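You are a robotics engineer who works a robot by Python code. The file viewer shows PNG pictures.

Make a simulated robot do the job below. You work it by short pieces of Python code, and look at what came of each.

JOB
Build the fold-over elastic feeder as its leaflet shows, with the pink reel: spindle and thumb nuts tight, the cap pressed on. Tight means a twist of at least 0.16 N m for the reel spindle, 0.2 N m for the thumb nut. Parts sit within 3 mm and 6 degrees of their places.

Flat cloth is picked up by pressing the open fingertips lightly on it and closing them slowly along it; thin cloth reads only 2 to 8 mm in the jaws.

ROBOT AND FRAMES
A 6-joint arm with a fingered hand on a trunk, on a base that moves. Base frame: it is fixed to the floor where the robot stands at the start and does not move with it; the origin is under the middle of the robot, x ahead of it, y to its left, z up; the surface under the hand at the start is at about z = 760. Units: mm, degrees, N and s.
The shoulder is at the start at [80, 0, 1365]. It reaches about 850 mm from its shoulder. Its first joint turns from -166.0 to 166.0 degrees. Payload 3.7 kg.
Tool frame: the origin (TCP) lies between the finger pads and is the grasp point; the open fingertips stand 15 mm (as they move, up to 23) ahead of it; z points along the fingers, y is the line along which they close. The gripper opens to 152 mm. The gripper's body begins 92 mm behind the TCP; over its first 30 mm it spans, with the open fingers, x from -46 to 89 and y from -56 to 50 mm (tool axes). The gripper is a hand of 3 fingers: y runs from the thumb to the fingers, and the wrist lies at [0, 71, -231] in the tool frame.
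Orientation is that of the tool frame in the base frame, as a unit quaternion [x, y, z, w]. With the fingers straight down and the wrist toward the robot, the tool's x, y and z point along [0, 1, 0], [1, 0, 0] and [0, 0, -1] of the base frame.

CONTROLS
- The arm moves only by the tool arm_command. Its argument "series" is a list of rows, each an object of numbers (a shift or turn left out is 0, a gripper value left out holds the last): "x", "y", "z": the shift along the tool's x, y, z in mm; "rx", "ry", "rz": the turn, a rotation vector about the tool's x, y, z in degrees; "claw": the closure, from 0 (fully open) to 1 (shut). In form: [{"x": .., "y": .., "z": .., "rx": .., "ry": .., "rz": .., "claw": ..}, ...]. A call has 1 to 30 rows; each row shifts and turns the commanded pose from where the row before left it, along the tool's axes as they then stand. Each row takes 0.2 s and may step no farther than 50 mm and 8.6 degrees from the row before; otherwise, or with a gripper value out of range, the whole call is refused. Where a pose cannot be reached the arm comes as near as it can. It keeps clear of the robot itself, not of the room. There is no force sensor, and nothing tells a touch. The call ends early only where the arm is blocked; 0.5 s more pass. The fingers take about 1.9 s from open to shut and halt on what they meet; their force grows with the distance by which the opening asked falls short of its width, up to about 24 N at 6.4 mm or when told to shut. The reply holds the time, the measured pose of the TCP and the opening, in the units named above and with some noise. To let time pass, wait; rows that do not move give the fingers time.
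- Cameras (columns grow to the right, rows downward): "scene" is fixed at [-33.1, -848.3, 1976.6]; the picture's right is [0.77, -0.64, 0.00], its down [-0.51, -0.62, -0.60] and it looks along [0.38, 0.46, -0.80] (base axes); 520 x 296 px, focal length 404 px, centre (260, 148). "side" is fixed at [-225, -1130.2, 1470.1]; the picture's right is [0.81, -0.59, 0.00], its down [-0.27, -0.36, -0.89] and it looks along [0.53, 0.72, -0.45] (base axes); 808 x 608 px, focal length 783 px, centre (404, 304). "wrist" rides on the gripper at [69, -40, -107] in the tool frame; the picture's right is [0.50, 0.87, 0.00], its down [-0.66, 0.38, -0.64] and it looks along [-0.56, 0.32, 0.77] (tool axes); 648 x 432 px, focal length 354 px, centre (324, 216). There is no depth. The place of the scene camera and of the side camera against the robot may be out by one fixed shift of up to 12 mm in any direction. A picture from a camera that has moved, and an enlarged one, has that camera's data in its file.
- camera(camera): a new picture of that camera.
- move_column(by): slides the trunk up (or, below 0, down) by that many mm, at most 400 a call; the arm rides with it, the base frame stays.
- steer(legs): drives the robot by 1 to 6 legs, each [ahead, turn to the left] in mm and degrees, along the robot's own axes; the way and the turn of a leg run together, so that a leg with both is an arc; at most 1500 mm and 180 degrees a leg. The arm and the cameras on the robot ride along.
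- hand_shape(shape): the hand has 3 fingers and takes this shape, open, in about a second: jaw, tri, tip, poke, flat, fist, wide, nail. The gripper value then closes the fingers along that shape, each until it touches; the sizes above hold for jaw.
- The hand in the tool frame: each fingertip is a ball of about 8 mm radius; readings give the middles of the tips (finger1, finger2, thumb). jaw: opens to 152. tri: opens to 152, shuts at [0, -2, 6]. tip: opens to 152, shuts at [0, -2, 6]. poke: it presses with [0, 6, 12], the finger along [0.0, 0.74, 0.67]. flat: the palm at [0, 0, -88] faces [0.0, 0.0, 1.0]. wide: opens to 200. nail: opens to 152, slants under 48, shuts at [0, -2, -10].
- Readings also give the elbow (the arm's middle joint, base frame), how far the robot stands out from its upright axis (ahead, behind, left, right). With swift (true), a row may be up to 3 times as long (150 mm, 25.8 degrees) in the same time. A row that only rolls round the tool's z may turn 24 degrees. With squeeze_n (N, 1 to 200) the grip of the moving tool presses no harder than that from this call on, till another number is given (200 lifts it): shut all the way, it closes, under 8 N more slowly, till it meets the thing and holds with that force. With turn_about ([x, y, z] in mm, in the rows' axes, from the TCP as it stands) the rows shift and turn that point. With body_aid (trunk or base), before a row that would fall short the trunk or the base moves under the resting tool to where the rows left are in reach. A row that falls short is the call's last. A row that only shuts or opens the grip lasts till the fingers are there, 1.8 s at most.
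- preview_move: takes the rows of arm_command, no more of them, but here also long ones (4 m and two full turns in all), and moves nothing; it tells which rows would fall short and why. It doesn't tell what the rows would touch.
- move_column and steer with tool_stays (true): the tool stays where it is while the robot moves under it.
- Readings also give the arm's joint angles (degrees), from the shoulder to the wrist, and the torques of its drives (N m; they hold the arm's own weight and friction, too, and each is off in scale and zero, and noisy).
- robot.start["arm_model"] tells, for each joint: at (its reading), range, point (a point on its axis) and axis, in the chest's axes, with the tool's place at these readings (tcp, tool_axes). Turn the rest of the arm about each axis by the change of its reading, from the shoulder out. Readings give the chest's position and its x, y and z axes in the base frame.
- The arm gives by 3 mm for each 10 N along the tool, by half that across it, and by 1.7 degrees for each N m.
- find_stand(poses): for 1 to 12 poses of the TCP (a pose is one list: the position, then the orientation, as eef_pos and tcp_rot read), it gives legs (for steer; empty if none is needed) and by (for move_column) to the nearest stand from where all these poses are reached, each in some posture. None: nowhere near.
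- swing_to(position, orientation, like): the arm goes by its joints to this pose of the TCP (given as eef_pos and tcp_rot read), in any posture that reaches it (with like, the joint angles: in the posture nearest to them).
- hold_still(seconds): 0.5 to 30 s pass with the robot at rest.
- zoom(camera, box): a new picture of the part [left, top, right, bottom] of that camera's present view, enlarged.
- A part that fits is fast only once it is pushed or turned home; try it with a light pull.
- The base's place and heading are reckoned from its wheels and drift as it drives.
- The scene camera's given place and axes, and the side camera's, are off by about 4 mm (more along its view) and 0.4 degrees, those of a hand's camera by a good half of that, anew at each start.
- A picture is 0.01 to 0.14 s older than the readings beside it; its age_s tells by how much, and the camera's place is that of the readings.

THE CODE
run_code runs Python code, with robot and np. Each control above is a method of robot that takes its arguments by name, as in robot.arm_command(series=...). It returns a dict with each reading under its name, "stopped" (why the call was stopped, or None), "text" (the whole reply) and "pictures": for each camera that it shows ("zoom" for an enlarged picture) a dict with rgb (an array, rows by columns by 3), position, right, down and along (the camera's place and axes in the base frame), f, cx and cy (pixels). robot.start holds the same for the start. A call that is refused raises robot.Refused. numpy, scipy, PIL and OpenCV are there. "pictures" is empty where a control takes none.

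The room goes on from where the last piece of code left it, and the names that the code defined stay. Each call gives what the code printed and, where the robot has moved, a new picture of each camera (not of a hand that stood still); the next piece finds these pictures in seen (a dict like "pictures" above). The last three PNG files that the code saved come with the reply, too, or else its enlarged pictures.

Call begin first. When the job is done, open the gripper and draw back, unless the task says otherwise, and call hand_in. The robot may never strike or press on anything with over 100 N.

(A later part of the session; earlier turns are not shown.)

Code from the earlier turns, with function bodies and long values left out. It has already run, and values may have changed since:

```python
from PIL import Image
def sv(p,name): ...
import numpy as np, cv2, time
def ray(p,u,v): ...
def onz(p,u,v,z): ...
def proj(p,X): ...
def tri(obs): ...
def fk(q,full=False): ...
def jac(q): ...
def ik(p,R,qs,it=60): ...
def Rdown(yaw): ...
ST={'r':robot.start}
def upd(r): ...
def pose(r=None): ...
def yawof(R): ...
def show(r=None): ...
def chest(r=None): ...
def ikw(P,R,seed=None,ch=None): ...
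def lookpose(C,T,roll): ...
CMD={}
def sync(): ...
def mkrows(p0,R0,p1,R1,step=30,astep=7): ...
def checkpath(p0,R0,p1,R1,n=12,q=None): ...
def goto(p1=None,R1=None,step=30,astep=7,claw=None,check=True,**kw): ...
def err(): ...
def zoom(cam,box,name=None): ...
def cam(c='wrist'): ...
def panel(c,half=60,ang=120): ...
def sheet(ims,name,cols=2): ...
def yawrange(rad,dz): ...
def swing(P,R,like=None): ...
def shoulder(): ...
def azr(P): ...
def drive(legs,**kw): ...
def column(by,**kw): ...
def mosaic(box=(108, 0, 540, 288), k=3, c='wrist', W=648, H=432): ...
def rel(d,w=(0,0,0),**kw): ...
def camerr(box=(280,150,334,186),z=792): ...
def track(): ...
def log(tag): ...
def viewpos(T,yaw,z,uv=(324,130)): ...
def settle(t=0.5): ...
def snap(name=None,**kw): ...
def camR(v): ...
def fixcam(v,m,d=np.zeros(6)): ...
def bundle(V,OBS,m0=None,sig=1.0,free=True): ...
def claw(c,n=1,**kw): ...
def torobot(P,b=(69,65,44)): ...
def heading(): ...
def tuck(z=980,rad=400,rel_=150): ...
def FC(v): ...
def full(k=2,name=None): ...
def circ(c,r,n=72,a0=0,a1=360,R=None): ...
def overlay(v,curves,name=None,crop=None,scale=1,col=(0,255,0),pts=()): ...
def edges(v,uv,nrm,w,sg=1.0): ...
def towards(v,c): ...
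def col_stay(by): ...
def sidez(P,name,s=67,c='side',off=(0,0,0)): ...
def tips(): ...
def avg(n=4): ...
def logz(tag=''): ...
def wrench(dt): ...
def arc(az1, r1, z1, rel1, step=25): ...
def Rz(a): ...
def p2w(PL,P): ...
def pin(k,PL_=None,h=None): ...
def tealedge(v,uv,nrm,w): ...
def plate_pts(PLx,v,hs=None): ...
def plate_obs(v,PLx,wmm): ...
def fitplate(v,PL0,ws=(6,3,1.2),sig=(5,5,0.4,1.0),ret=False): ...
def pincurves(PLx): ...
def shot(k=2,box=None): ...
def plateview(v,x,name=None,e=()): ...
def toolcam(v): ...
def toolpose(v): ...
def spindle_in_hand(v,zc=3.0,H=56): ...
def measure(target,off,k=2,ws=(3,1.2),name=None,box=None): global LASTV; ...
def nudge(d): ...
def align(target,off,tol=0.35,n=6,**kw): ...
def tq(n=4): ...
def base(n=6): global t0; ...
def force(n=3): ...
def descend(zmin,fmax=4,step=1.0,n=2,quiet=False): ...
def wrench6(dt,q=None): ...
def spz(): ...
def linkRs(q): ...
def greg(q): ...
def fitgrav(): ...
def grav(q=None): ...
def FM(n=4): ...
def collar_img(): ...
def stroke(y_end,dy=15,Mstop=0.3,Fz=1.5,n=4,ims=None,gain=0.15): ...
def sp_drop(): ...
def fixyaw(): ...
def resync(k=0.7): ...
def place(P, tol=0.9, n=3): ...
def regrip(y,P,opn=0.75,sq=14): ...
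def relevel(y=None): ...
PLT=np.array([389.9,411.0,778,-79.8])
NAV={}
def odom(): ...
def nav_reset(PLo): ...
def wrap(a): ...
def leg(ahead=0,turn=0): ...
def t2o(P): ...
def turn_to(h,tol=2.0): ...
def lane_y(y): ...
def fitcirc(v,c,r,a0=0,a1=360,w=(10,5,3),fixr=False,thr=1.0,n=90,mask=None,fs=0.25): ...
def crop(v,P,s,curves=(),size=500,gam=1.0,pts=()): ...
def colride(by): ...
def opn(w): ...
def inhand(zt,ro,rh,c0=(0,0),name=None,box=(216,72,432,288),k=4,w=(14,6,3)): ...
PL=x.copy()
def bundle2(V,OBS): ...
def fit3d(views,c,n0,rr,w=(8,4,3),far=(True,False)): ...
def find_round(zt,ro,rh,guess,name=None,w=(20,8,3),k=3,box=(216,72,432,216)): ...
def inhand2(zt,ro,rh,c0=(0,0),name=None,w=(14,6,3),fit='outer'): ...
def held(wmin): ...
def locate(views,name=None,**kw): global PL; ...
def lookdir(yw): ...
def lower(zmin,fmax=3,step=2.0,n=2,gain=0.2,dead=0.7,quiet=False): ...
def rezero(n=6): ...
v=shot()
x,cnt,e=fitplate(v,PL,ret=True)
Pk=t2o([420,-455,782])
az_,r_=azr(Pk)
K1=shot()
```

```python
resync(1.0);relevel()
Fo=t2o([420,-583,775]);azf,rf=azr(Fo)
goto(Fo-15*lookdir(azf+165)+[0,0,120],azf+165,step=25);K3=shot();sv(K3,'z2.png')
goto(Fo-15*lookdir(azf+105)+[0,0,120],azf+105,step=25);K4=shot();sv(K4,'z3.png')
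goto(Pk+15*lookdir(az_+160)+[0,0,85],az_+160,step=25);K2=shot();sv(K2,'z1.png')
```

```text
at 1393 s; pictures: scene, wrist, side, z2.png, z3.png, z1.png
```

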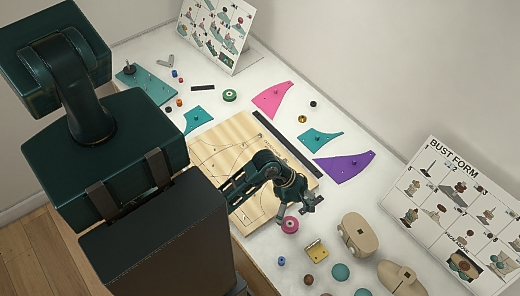

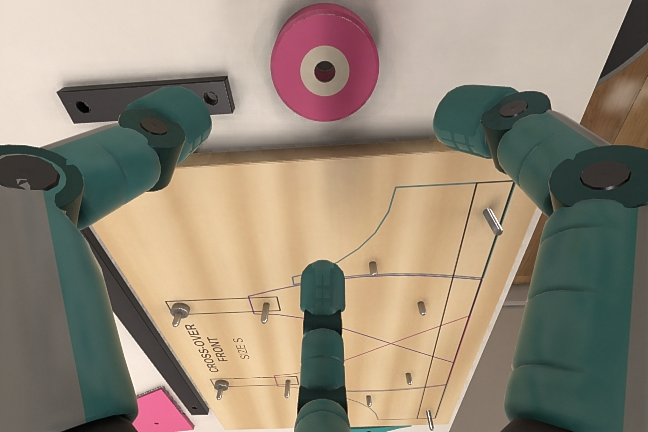

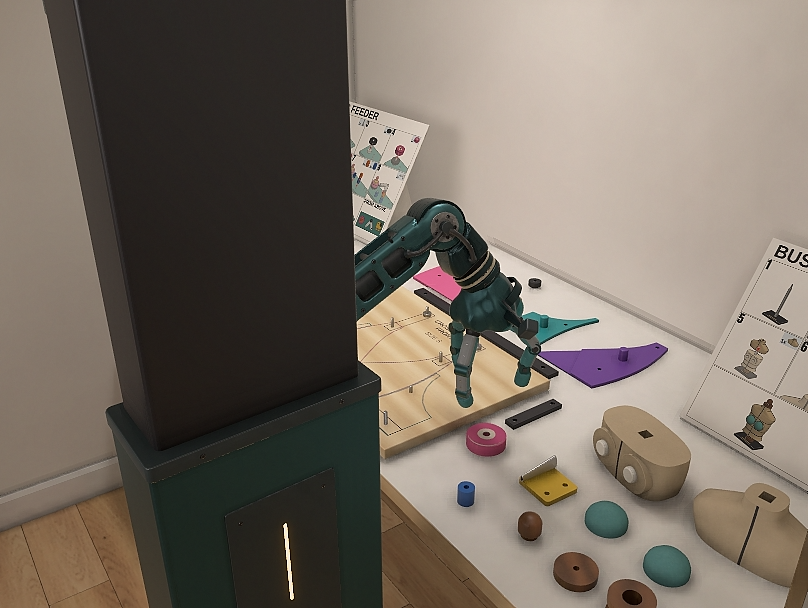

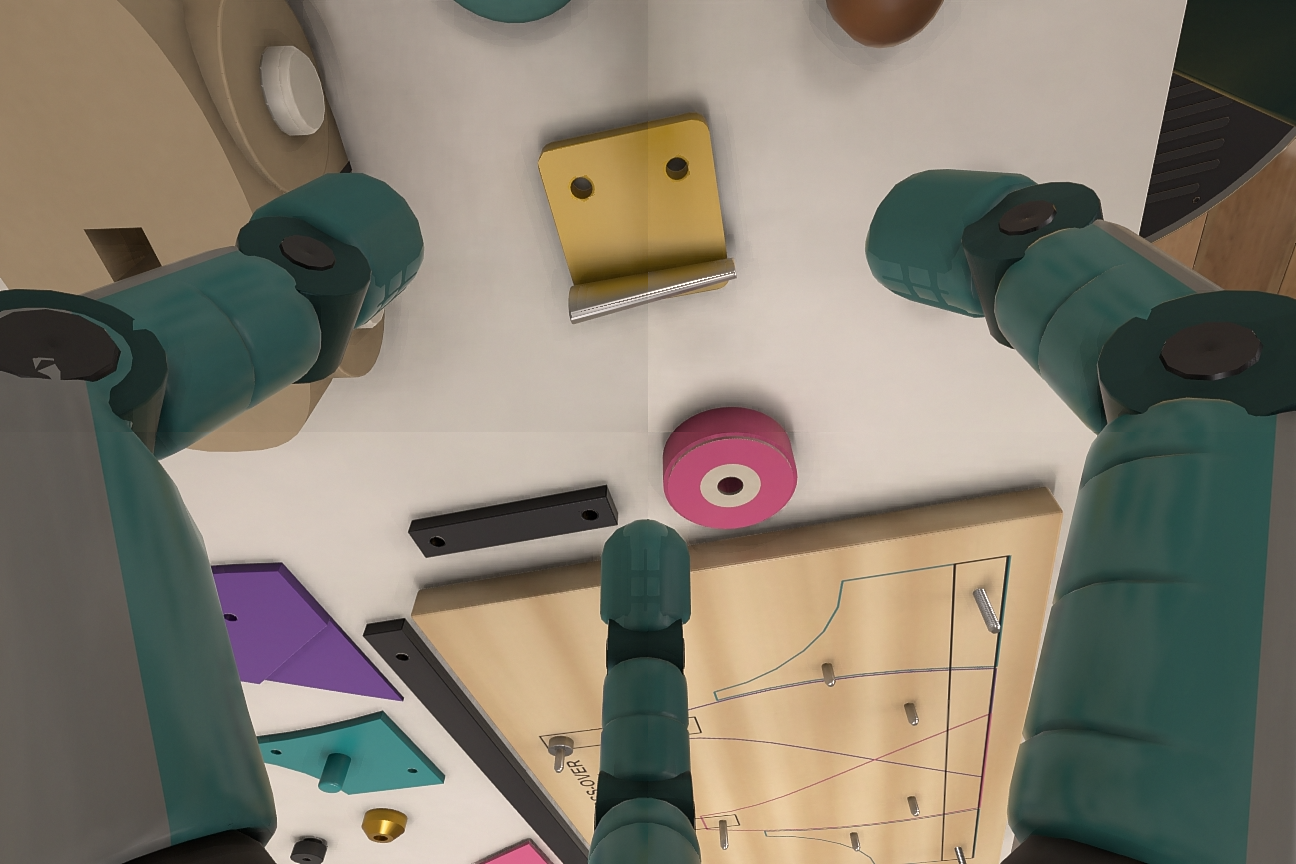

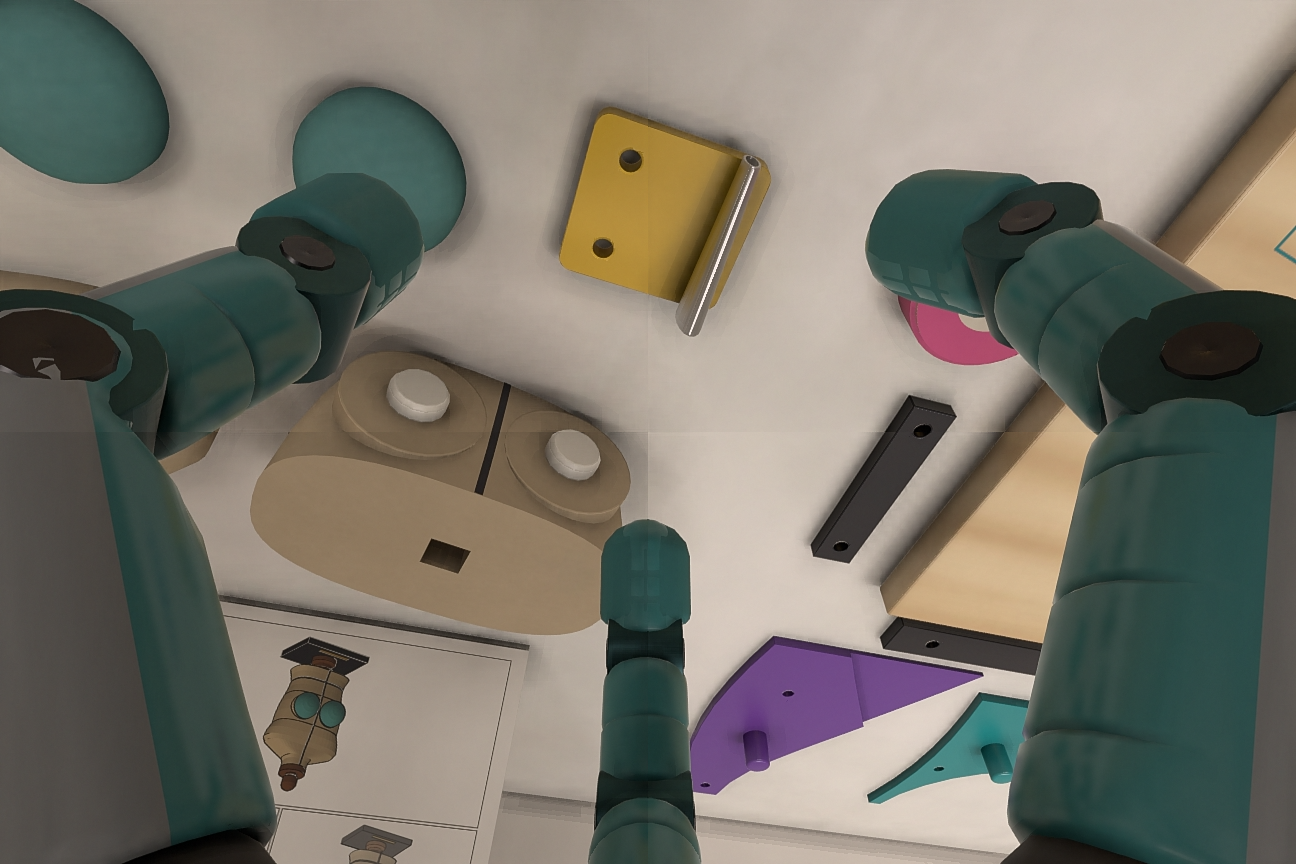

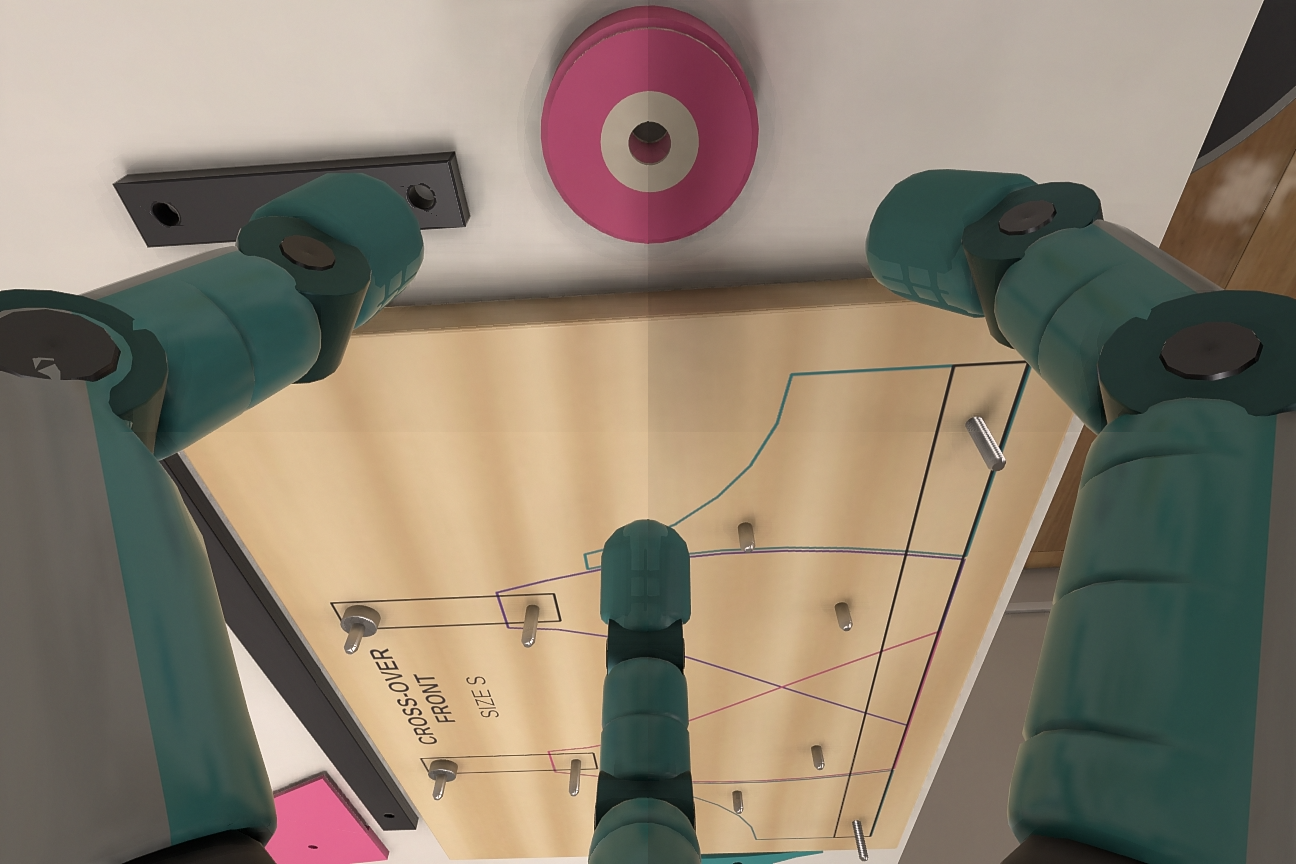

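```python
KO=[dict(reel=(646,234),bh1=(507,333),bh2=(354,409),pin=(871,508)),dict(reel=(650,143),bh1=(420,196),bh2=(165,212),pin=(748,545)),
dict(reel=(730,486),bh1=(590,515),bh2=(437,541),pin=(829,680),f1=(581,187),f2=(677,168),big=(571,320),small=(735,274)),dict(bh1=(921,430),bh2=(841,546),f1=(603,247),f2=(630,160),big=(692,333),small=(752,164))]
KV,KX=bundle2([K1,K2,K3,K4],KO)
for k in KX: print(k,KX[k])
zr=KX['reel'][2]
for v in KV[:2]:
    c,r,q,e=fitcirc(v,KX['reel'],5.6,w=(4,3));a=towards(v,c);print(c,r,q,fitcirc(v,c,12.5,w=(6,3))[:3],fitcirc(v,c-[0,0,1.5],28,a+80,a+280,w=(6,3))[:3])
print('bar',[onz(KV[1],*u,770) for u in [(455,160),(467,226)]],'board',[onz(KV[1],*u,762) for u in [(400,306),(860,279)]])
sheet([crop(KV[0],KX['reel'],40,[circ(KX['reel']-[0,0,1.5],28),circ(np.r_[KX['reel'][:2],762],28)],500),crop(KV[2],(KX['f1']+KX['f2'])/2+[0,17,0],45,[],500),crop(KV[3],(KX['f1']+KX['f2'])/2+[0,17,0],45,[],500)],'z1.png',3)
```

```text
rms 0.7034593211651466 [ 0.02  0.25  0.24 -0.34  0.11 -0.39 -0.13 -0.07  0.08  0.56 -0.3   0.02]
bh1 [ 497.52 -470.67  770.2 ]
bh2 [ 574.71 -480.03  770.23]
big [ 454.61 -579.74  788.19]
f1 [ 436.56 -614.59  768.86]
f2 [ 404.63 -609.56  770.14]
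pin [ 417.82 -323.16  791.6 ]
reel [ 427.63 -476.88  782.08]
small [ 396.88 -571.98  779.4 ]
[ 427.61 -477.03  782.08] 5.59 1.0 (array([ 427.66, -476.98,  782.08]), 13.03, 1.0) (array([ 427.61, -477.08,  780.58]), 28.93, 1.0)
[ 427.77 -476.56  782.08] 5.58 1.0 (array([ 427.79, -476.51,  782.08]), 12.98, 1.0) (array([ 427.78, -476.55,  780.58]), 28.85, 1.0)
bar [array([ 483.9 , -478.68,  770.  ]), array([ 487.4 , -459.24,  770.  ])] board [array([ 522.55, -433.22,  762.  ]), array([ 368.36, -414.26,  762.  ])]
at 1393 s; pictures: z1.png
```

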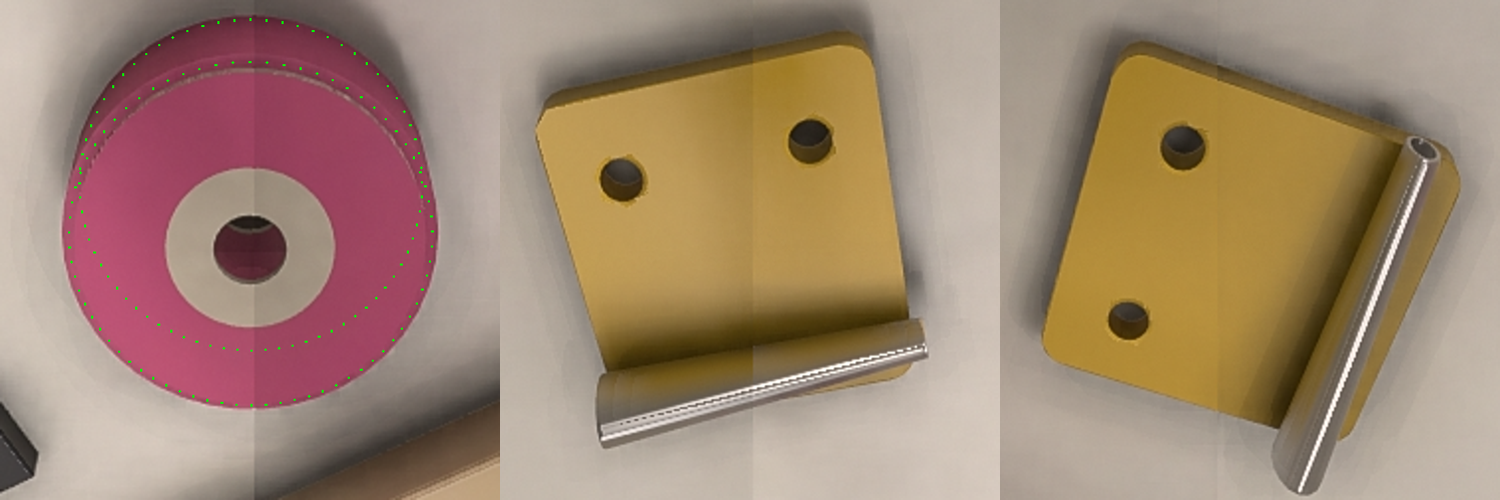

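```python
RL=np.array([427.7,-476.8,0])
opn(72);goto(RL+[0,0,815],100,step=20);relevel(100);place(RL+[0,0,800])
c2,rel_=find_round(782,13,5.6,RL);nudge(np.r_[rel_[:2],0]);rezero(4)
descend(777.5,2,step=5,n=2)
c2,rel_=find_round(782,13,5.6,RL)
if np.linalg.norm(rel_[:2])>0.8: nudge(np.r_[rel_[:2],0])
claw(1.0,squeeze_n=6);claw(1.0,squeeze_n=14);settle();print(ST['r']['opening'],tips())
inhand2(-4.5,13,5.6)
goto(CMD['p']+[0,0,15],step=4,check=False);ct=inhand2(-4.5,13,5.6,name='z1.png');held(45)
```

```text
hole [ 427.66 -476.5   782.  ] 1.0 outer [ 427.69 -476.46  782.  ] 12.98 1.0 rel [ -0.05  -0.47 -17.18]
z 795.0 meas 795.4 F [ 0.16 -0.2  -0.11]
z 790.0 meas 789.8 F [-0.16  0.07  0.43]
z 785.0 meas 784.3 F [ 0.22 -0.12  0.16]
z 780.0 meas 780.5 F [ 0.16 -0.19 -0.61]
z 777.5 meas 776.8 F [-0.04  0.05  0.43]
hole [ 427.19 -476.44  782.  ] 0.83 outer [ 427.22 -476.4   782.  ] 12.98 0.32 rel [-0.25  1.9   5.44]
51.9 [[ 29.2  17.3   6.3]
 [-29.7  17.3   5. ]
 [ -0.3 -32.4   6.5]]
hole [-0.87  1.28 -4.5 ] 5.72 0.89 outer [-0.85  1.26 -4.5 ] 13.19 0.63 -> top centre [ 0.13  0.68 -5.98] open 51.9
hole [-0.88  1.28 -4.5 ] 5.72 0.89 outer [-0.85  1.26 -4.5 ] 13.19 0.63 -> top centre [ 0.13  0.69 -5.98] open 51.9
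at 1415 s; pictures: scene, wrist, side, z1.png
```

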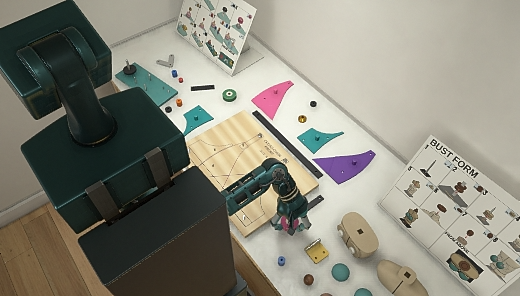

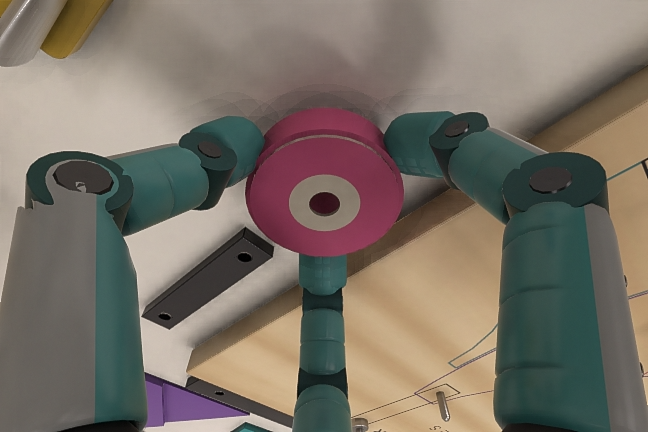

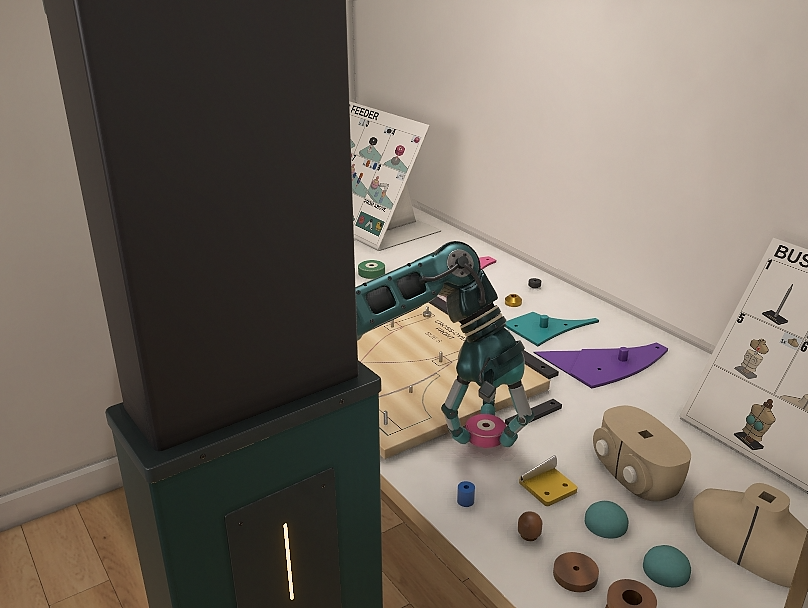

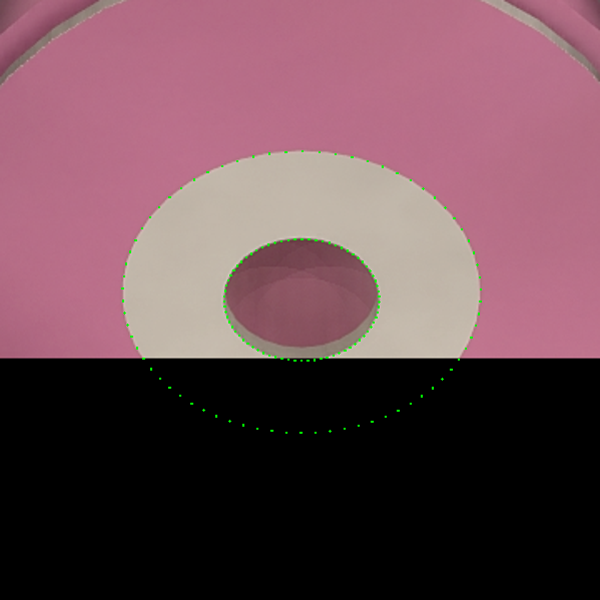

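```python
def inhand2(zt,ro,rh,c0=(0,0),name=None,w=(14,6,3),fit='outer'):
    t=toolcam(shot(3,(216,108,432,252)) if ro<20 else shot(2,(162,54,486,270)))
    if rh: ch,r2,q2,e=fitcirc(t,[c0[0],c0[1],zt],rh,w=w,fixr=True);ch,r2,q2,e=fitcirc(t,ch,rh,w=(3,))
    else: ch,r2,q2=np.array([c0[0],c0[1],zt]),0,0
    c,r,q,e=fitcirc(t,ch,ro,w=(6,3,2),n=150,fs=0.15)
    C=t['position'];s=ro/r if fit=='outer' else rh/r2;ct=C+s*((ch if rh else c)-C)
    print('hole',ch,r2,q2,'outer',c,r,q,'-> top centre',ct,'open',ST['r']['opening'])
    if name: crop(t,c,ro*1.4+4,[circ(c,r)]+([circ(ch,r2)] if rh else []),600,.6).save(name)
    return ct
def measure(target,off,k=2,ws=(2.5,1.2),name=None,box=None):
    global LASTV
    v=shot(k,box);x,cnt,e=fitplate(v,PL,ws=ws,ret=True,sig=(1.5,1.5,1.2,0.25));p,R=toolpose(v)
    er=target(x)-(p+R@off);LASTV=(v,x,e)
    if name: plateview(v,x,name,e)
    return er,x,cnt
def arrive(y=120,z=905):
    global PL
    lane_y(y)
    PL=np.r_[t2o(PLT[:3]),PLT[3]+odom()[2]-NAV['T'][2]];print('guess',PL)
    yw=azr(pin('S'))[0]+125
    goto(pin('S',h=0)*[1,1,0]+40*lookdir(yw)+[0,0,z],yw,step=12,astep=4);relevel()
    v=shot();x,cnt,e=fitplate(v,PL,ws=(14,6,3,1.2),ret=True,sig=(15,15,0.4,2));print(x,cnt);PL=x.copy();PL[2]=778
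    overlay(v,pincurves(x)+[circ(pin('S',x,70),4)],'z1.png',pts=e)
    return yw
goto(CMD['p']+[0,0,50],step=10)
arc(5,440,890,130,step=15);held(45)
yw=arrive();held(45)
```

```text
odom [ 82.6 137.4  84.7] true [ 24.03 126.03  89.49]
guess [470.99 390.81 778.   -84.59]
[473.12 392.09 777.83 -84.76] {(0, 1): 17, (0, -1): 23, (-1, 0): 59}
at 1431 s; pictures: scene, wrist, side, z1.png
```

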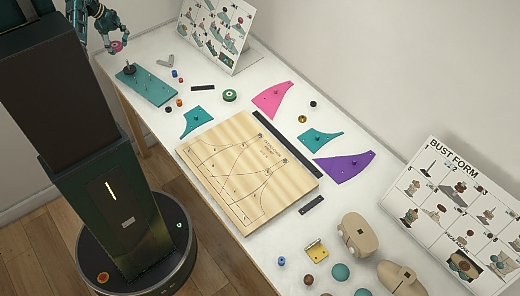

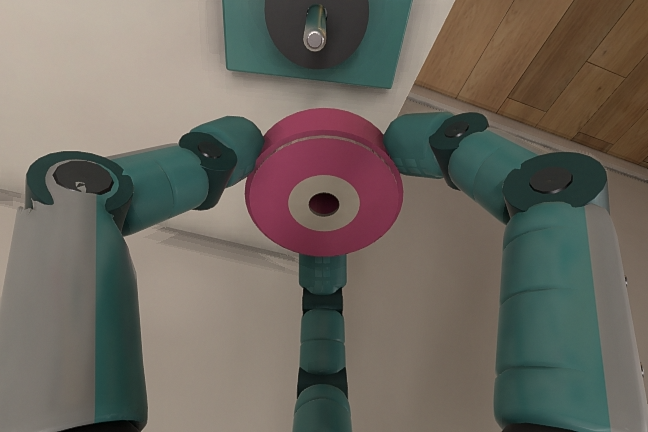

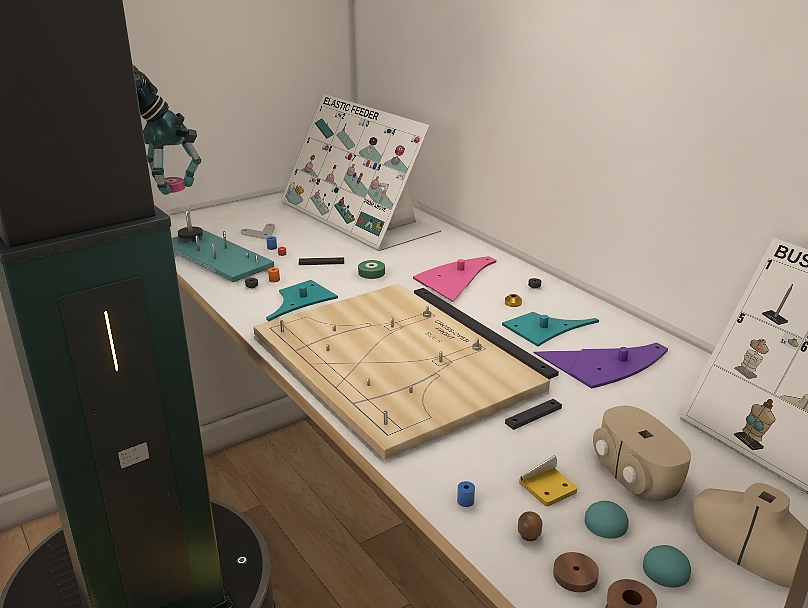

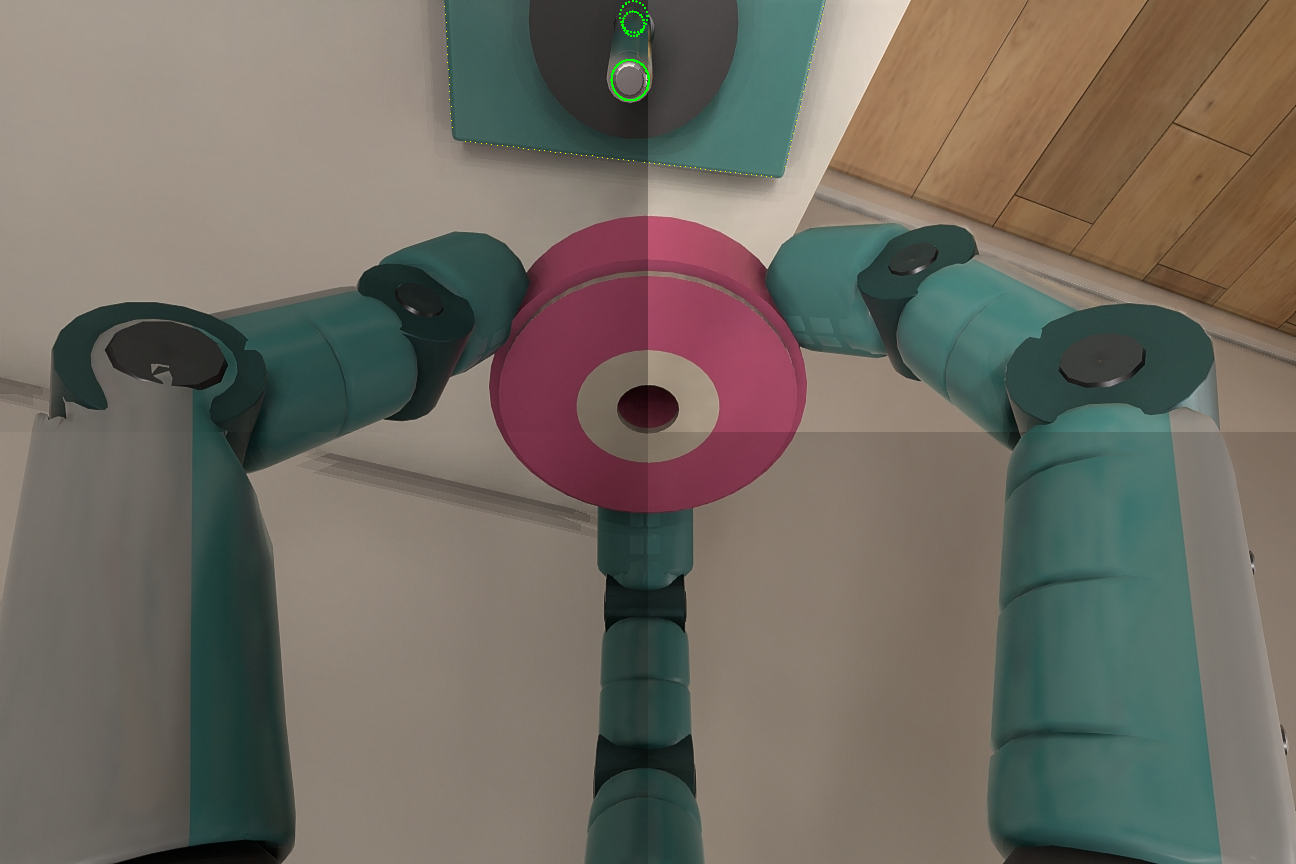

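```python
Sx=pin('S',h=70);azS=azr(Sx)[0]
locate([(Sx+30*lookdir(azS+110)+[0,0,35],azS+110),(Sx+30*lookdir(azS+160)+[0,0,35],azS+160)],step=10,astep=4);nav_reset(PL)
ct=inhand2(-6,13,5.6);OFF=ct+[0,0,20.3]
yw=azS+162;goto(pin('S',h=70)-Rdown(yw)@OFF+[0,0,10],yw,step=8);goto(CMD['p']-[0,0,6],step=2.5)
er=align(lambda x:pin('S',x,70),OFF,tol=0.45,n=4,name='z1.png')
```

```text
[473.61 393.32 777.9  -84.79] {(0, 1): 29, (0, -1): 22, (-1, 0): 48}
[474.34 392.93 778.19 -84.81] {(0, 1): 5, (0, -1): 42, (-1, 0): 41}
PL [473.98 393.13 778.   -84.8 ]
true pose [ 22.32 122.12  89.7 ]
hole [ 0.09  0.61 -6.  ] 5.63 1.0 outer [ 0.05  0.63 -6.  ] 13.0 1.0 -> top centre [ 0.09  0.61 -6.  ] open 51.6
align [ 0.18 -1.21 -5.6 ] plate [474.01 393.35 778.05 -84.75] {(0, -1): 36, (-1, 0): 16}
align [ 0.45  0.15 -5.32] plate [474.78 393.39 777.77 -84.74] {(0, -1): 36, (-1, 0): 13}
align [-0.13 -0.   -4.9 ] plate [474.01 393.12 777.99 -84.86] {(0, -1): 36, (-1, 0): 12}
at 1442 s; pictures: scene, wrist, side, z1.png
```

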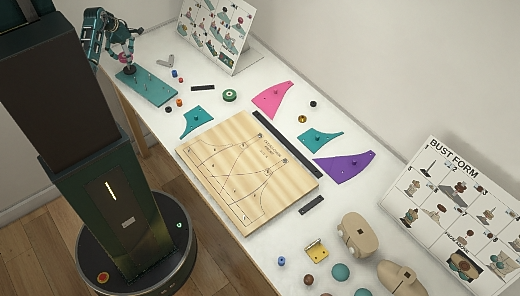

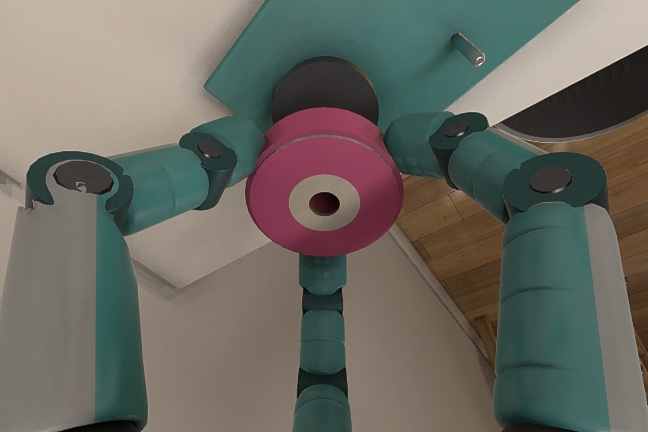

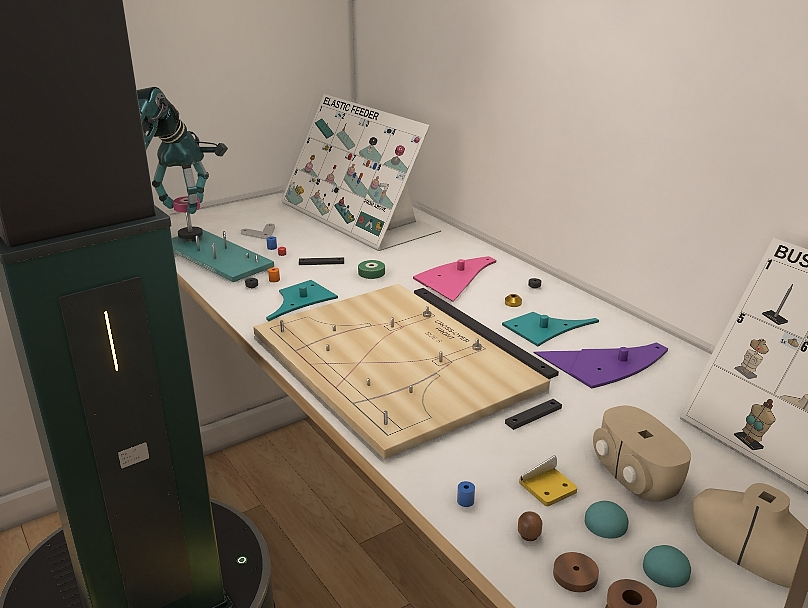

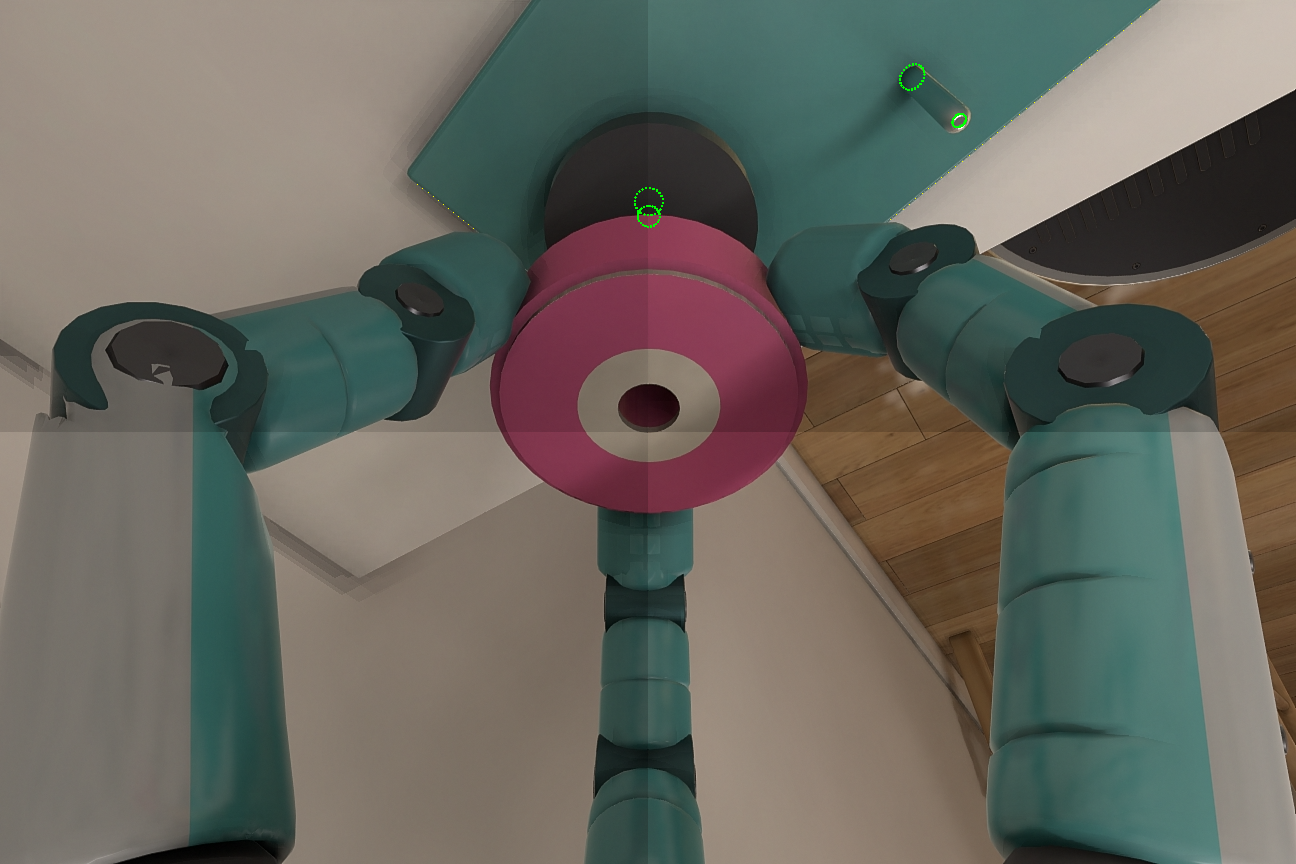

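```python
def lower(zmin,fmax=3,step=2.0,n=2,gain=0.2,dead=0.8,quiet=False,wmin=None):
    w0=ST['r']['opening']
    while CMD['p'][2]>zmin+1e-6:
        nudge([0,0,-min(step,CMD['p'][2]-zmin)]);F,M=FM(n)
        if not quiet: print('z %.1f'%CMD['p'][2],pose()[0],'F',F,ST['r']['opening'])
        if ST['r']['opening']<w0-6: print('GRIP CHANGED');F=F*np.nan;break
        if F[2]>fmax:
            F,M=FM(4)
            if F[2]>fmax*0.8: print('stop F',F);break
        if np.linalg.norm(F[:2])>dead: nudge(np.r_[np.clip(gain*F[:2],-.6,.6),0])
    return F
rezero();z0=CMD['p'][2];F=lower(z0-12,3,step=1.5)
if F[2]<2.4:
    F=lower(819,3,step=4)
    if F[2]<2.4: F=lower(806,3,step=1.5)
print(pose()[0]);sidez([365,505,815],'z1.png',s=50)
```

```text
z 864.8 [466.2 491.3 867.3] F [-0.16 -0.77  0.24] 51.7
z 863.3 [467.4 490.3 864.6] F [-0.45 -1.11  0.71] 51.7
z 861.8 [466.3 489.3 862.2] F [-0.45 -0.97 -0.09] 51.7
z 860.3 [465.6 490.2 862. ] F [ 0.15  0.18 -0.03] 51.6
z 858.8 [465.3 492.  860.1] F [-0.04 -1.51  0.04] 51.7
z 857.3 [465.  489.3 858.1] F [ 0.11  0.01 -0.08] 51.7
z 855.8 [465.2 490.8 857. ] F [ 0.79 -0.6  -0.49] 51.7
z 854.3 [465.9 489.7 855.4] F [-0.68 -0.44  0.4 ] 51.7
z 850.3 [466.4 491.8 851.7] F [-0.6  -0.27  1.09] 52.3
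z 846.3 [466.  489.7 847. ] F [0.46 0.46 0.49] 52.3
z 842.3 [467.2 491.4 843.6] F [ 0.08  1.96 -0.6 ] 52.3
z 838.3 [466.7 490.1 841.8] F [-0.42 -0.48  0.4 ] 52.3
z 834.3 [466.9 490.3 835.8] F [ 0.09 -0.09  0.33] 52.3
z 830.3 [467.1 490.6 831.2] F [-0.99 -0.68  0.35] 52.3
z 826.3 [465.7 490.6 828.2] F [-0.18 -0.21  0.81] 52.3
z 822.3 [465.9 489.7 823.6] F [ 0.48 -0.14 -0.27] 52.3
z 819.0 [466.7 489.9 821.2] F [-0.17  0.69  0.81] 52.3
z 817.5 [465.9 490.1 818.8] F [ 2.03  1.06 -1.02] 51.9
z 816.0 [465.6 490.  816.9] F [0.16 0.17 0.35] 51.9
z 814.5 [465.1 491.4 816.5] F [-0.1   0.41  0.55] 51.9
z 813.0 [466.3 490.8 813.1] F [ 0.71 -0.55  0.16] 52.0
z 811.5 [466.3 490.8 812.6] F [ 0.6  -0.15  1.31] 52.0
z 810.0 [466.3 490.8 812.5] F [0.17 0.03 2.35] 52.3
z 808.5 [466.6 490.4 813.3] F [0.55 0.55 4.37] 52.4
stop F [ 0.04 -0.76  5.36]
[466.6 490.4 813.3]
at 1495 s; pictures: scene, wrist, side, z1.png
```

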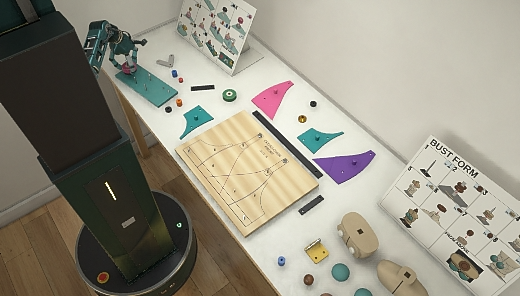

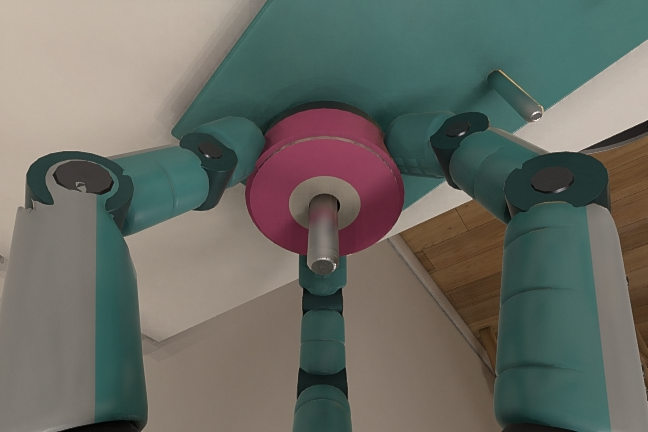

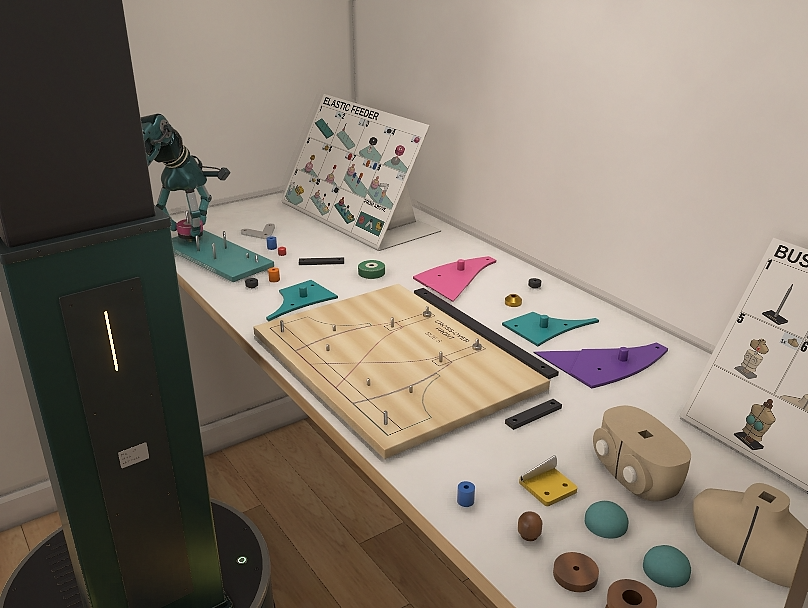

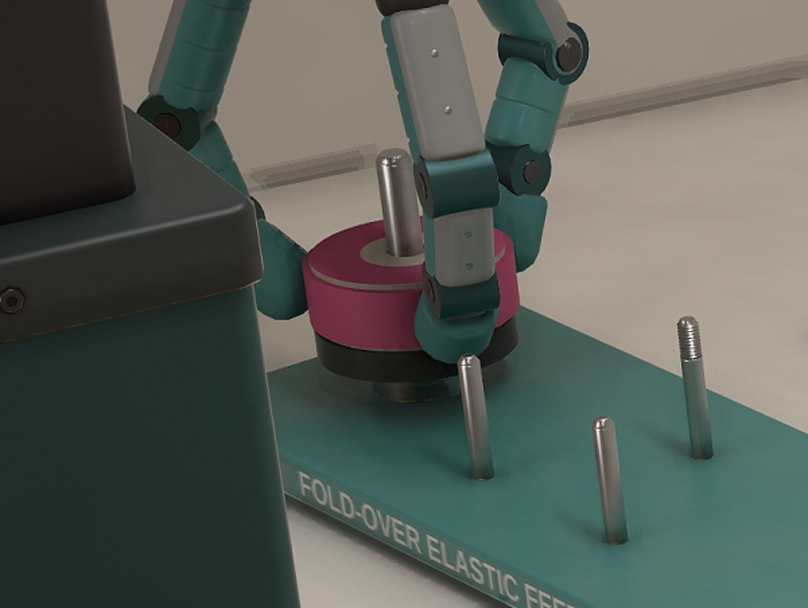

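```python
nudge([0,0,3]);opn(74);goto(CMD['p']+[0,0,80],step=12)
column(40);CMD['R']=Rdown(yawof(CMD['R']));arc(45,430,950,135)
lane_y(45);turn_to(0);leg(175,0)
Cn=t2o([760,-150,775]);az_,r_=azr(Cn);print(Cn,az_,r_)
arc(az_,470,920,140)
goto(Cn-20*lookdir(az_+160)+[0,0,85],az_+160,step=25);relevel();C1=shot(3,(108,0,540,288));sv(C1,'z1.png')
goto(Cn-20*lookdir(az_+90)+[0,0,85],az_+90,step=25);C2=shot(3,(108,0,540,288));sv(C2,'z2.png');show()
sidez([758,-147,780],'z3.png',s=25)
```

```text
odom [76.5 58.3 84.8] true [23.14 42.79 89.81]
odom [77.  55.8 -2.5] true [23.85 40.34 -0.98]
odom [249.1  49.5  -2.5] true [196.06  38.59  -0.98]
[ 807.86 -153.93  775.  ] -22.70764571110614 519.8123093432213
t 1517.3 p [ 787.3 -157.8  859.9] yaw 67.4 z [  0.1  -0.5 -57.3] open 74.4 q [13.5, 39.2, 0.0, 50.3, -40.1, -93.7, -84.3] base [249.1, 49.5, -2.5] chest [247.9, 50.5, 1369.1]
at 1517 s; pictures: scene, wrist, side, z1.png, z2.png, z3.png
```

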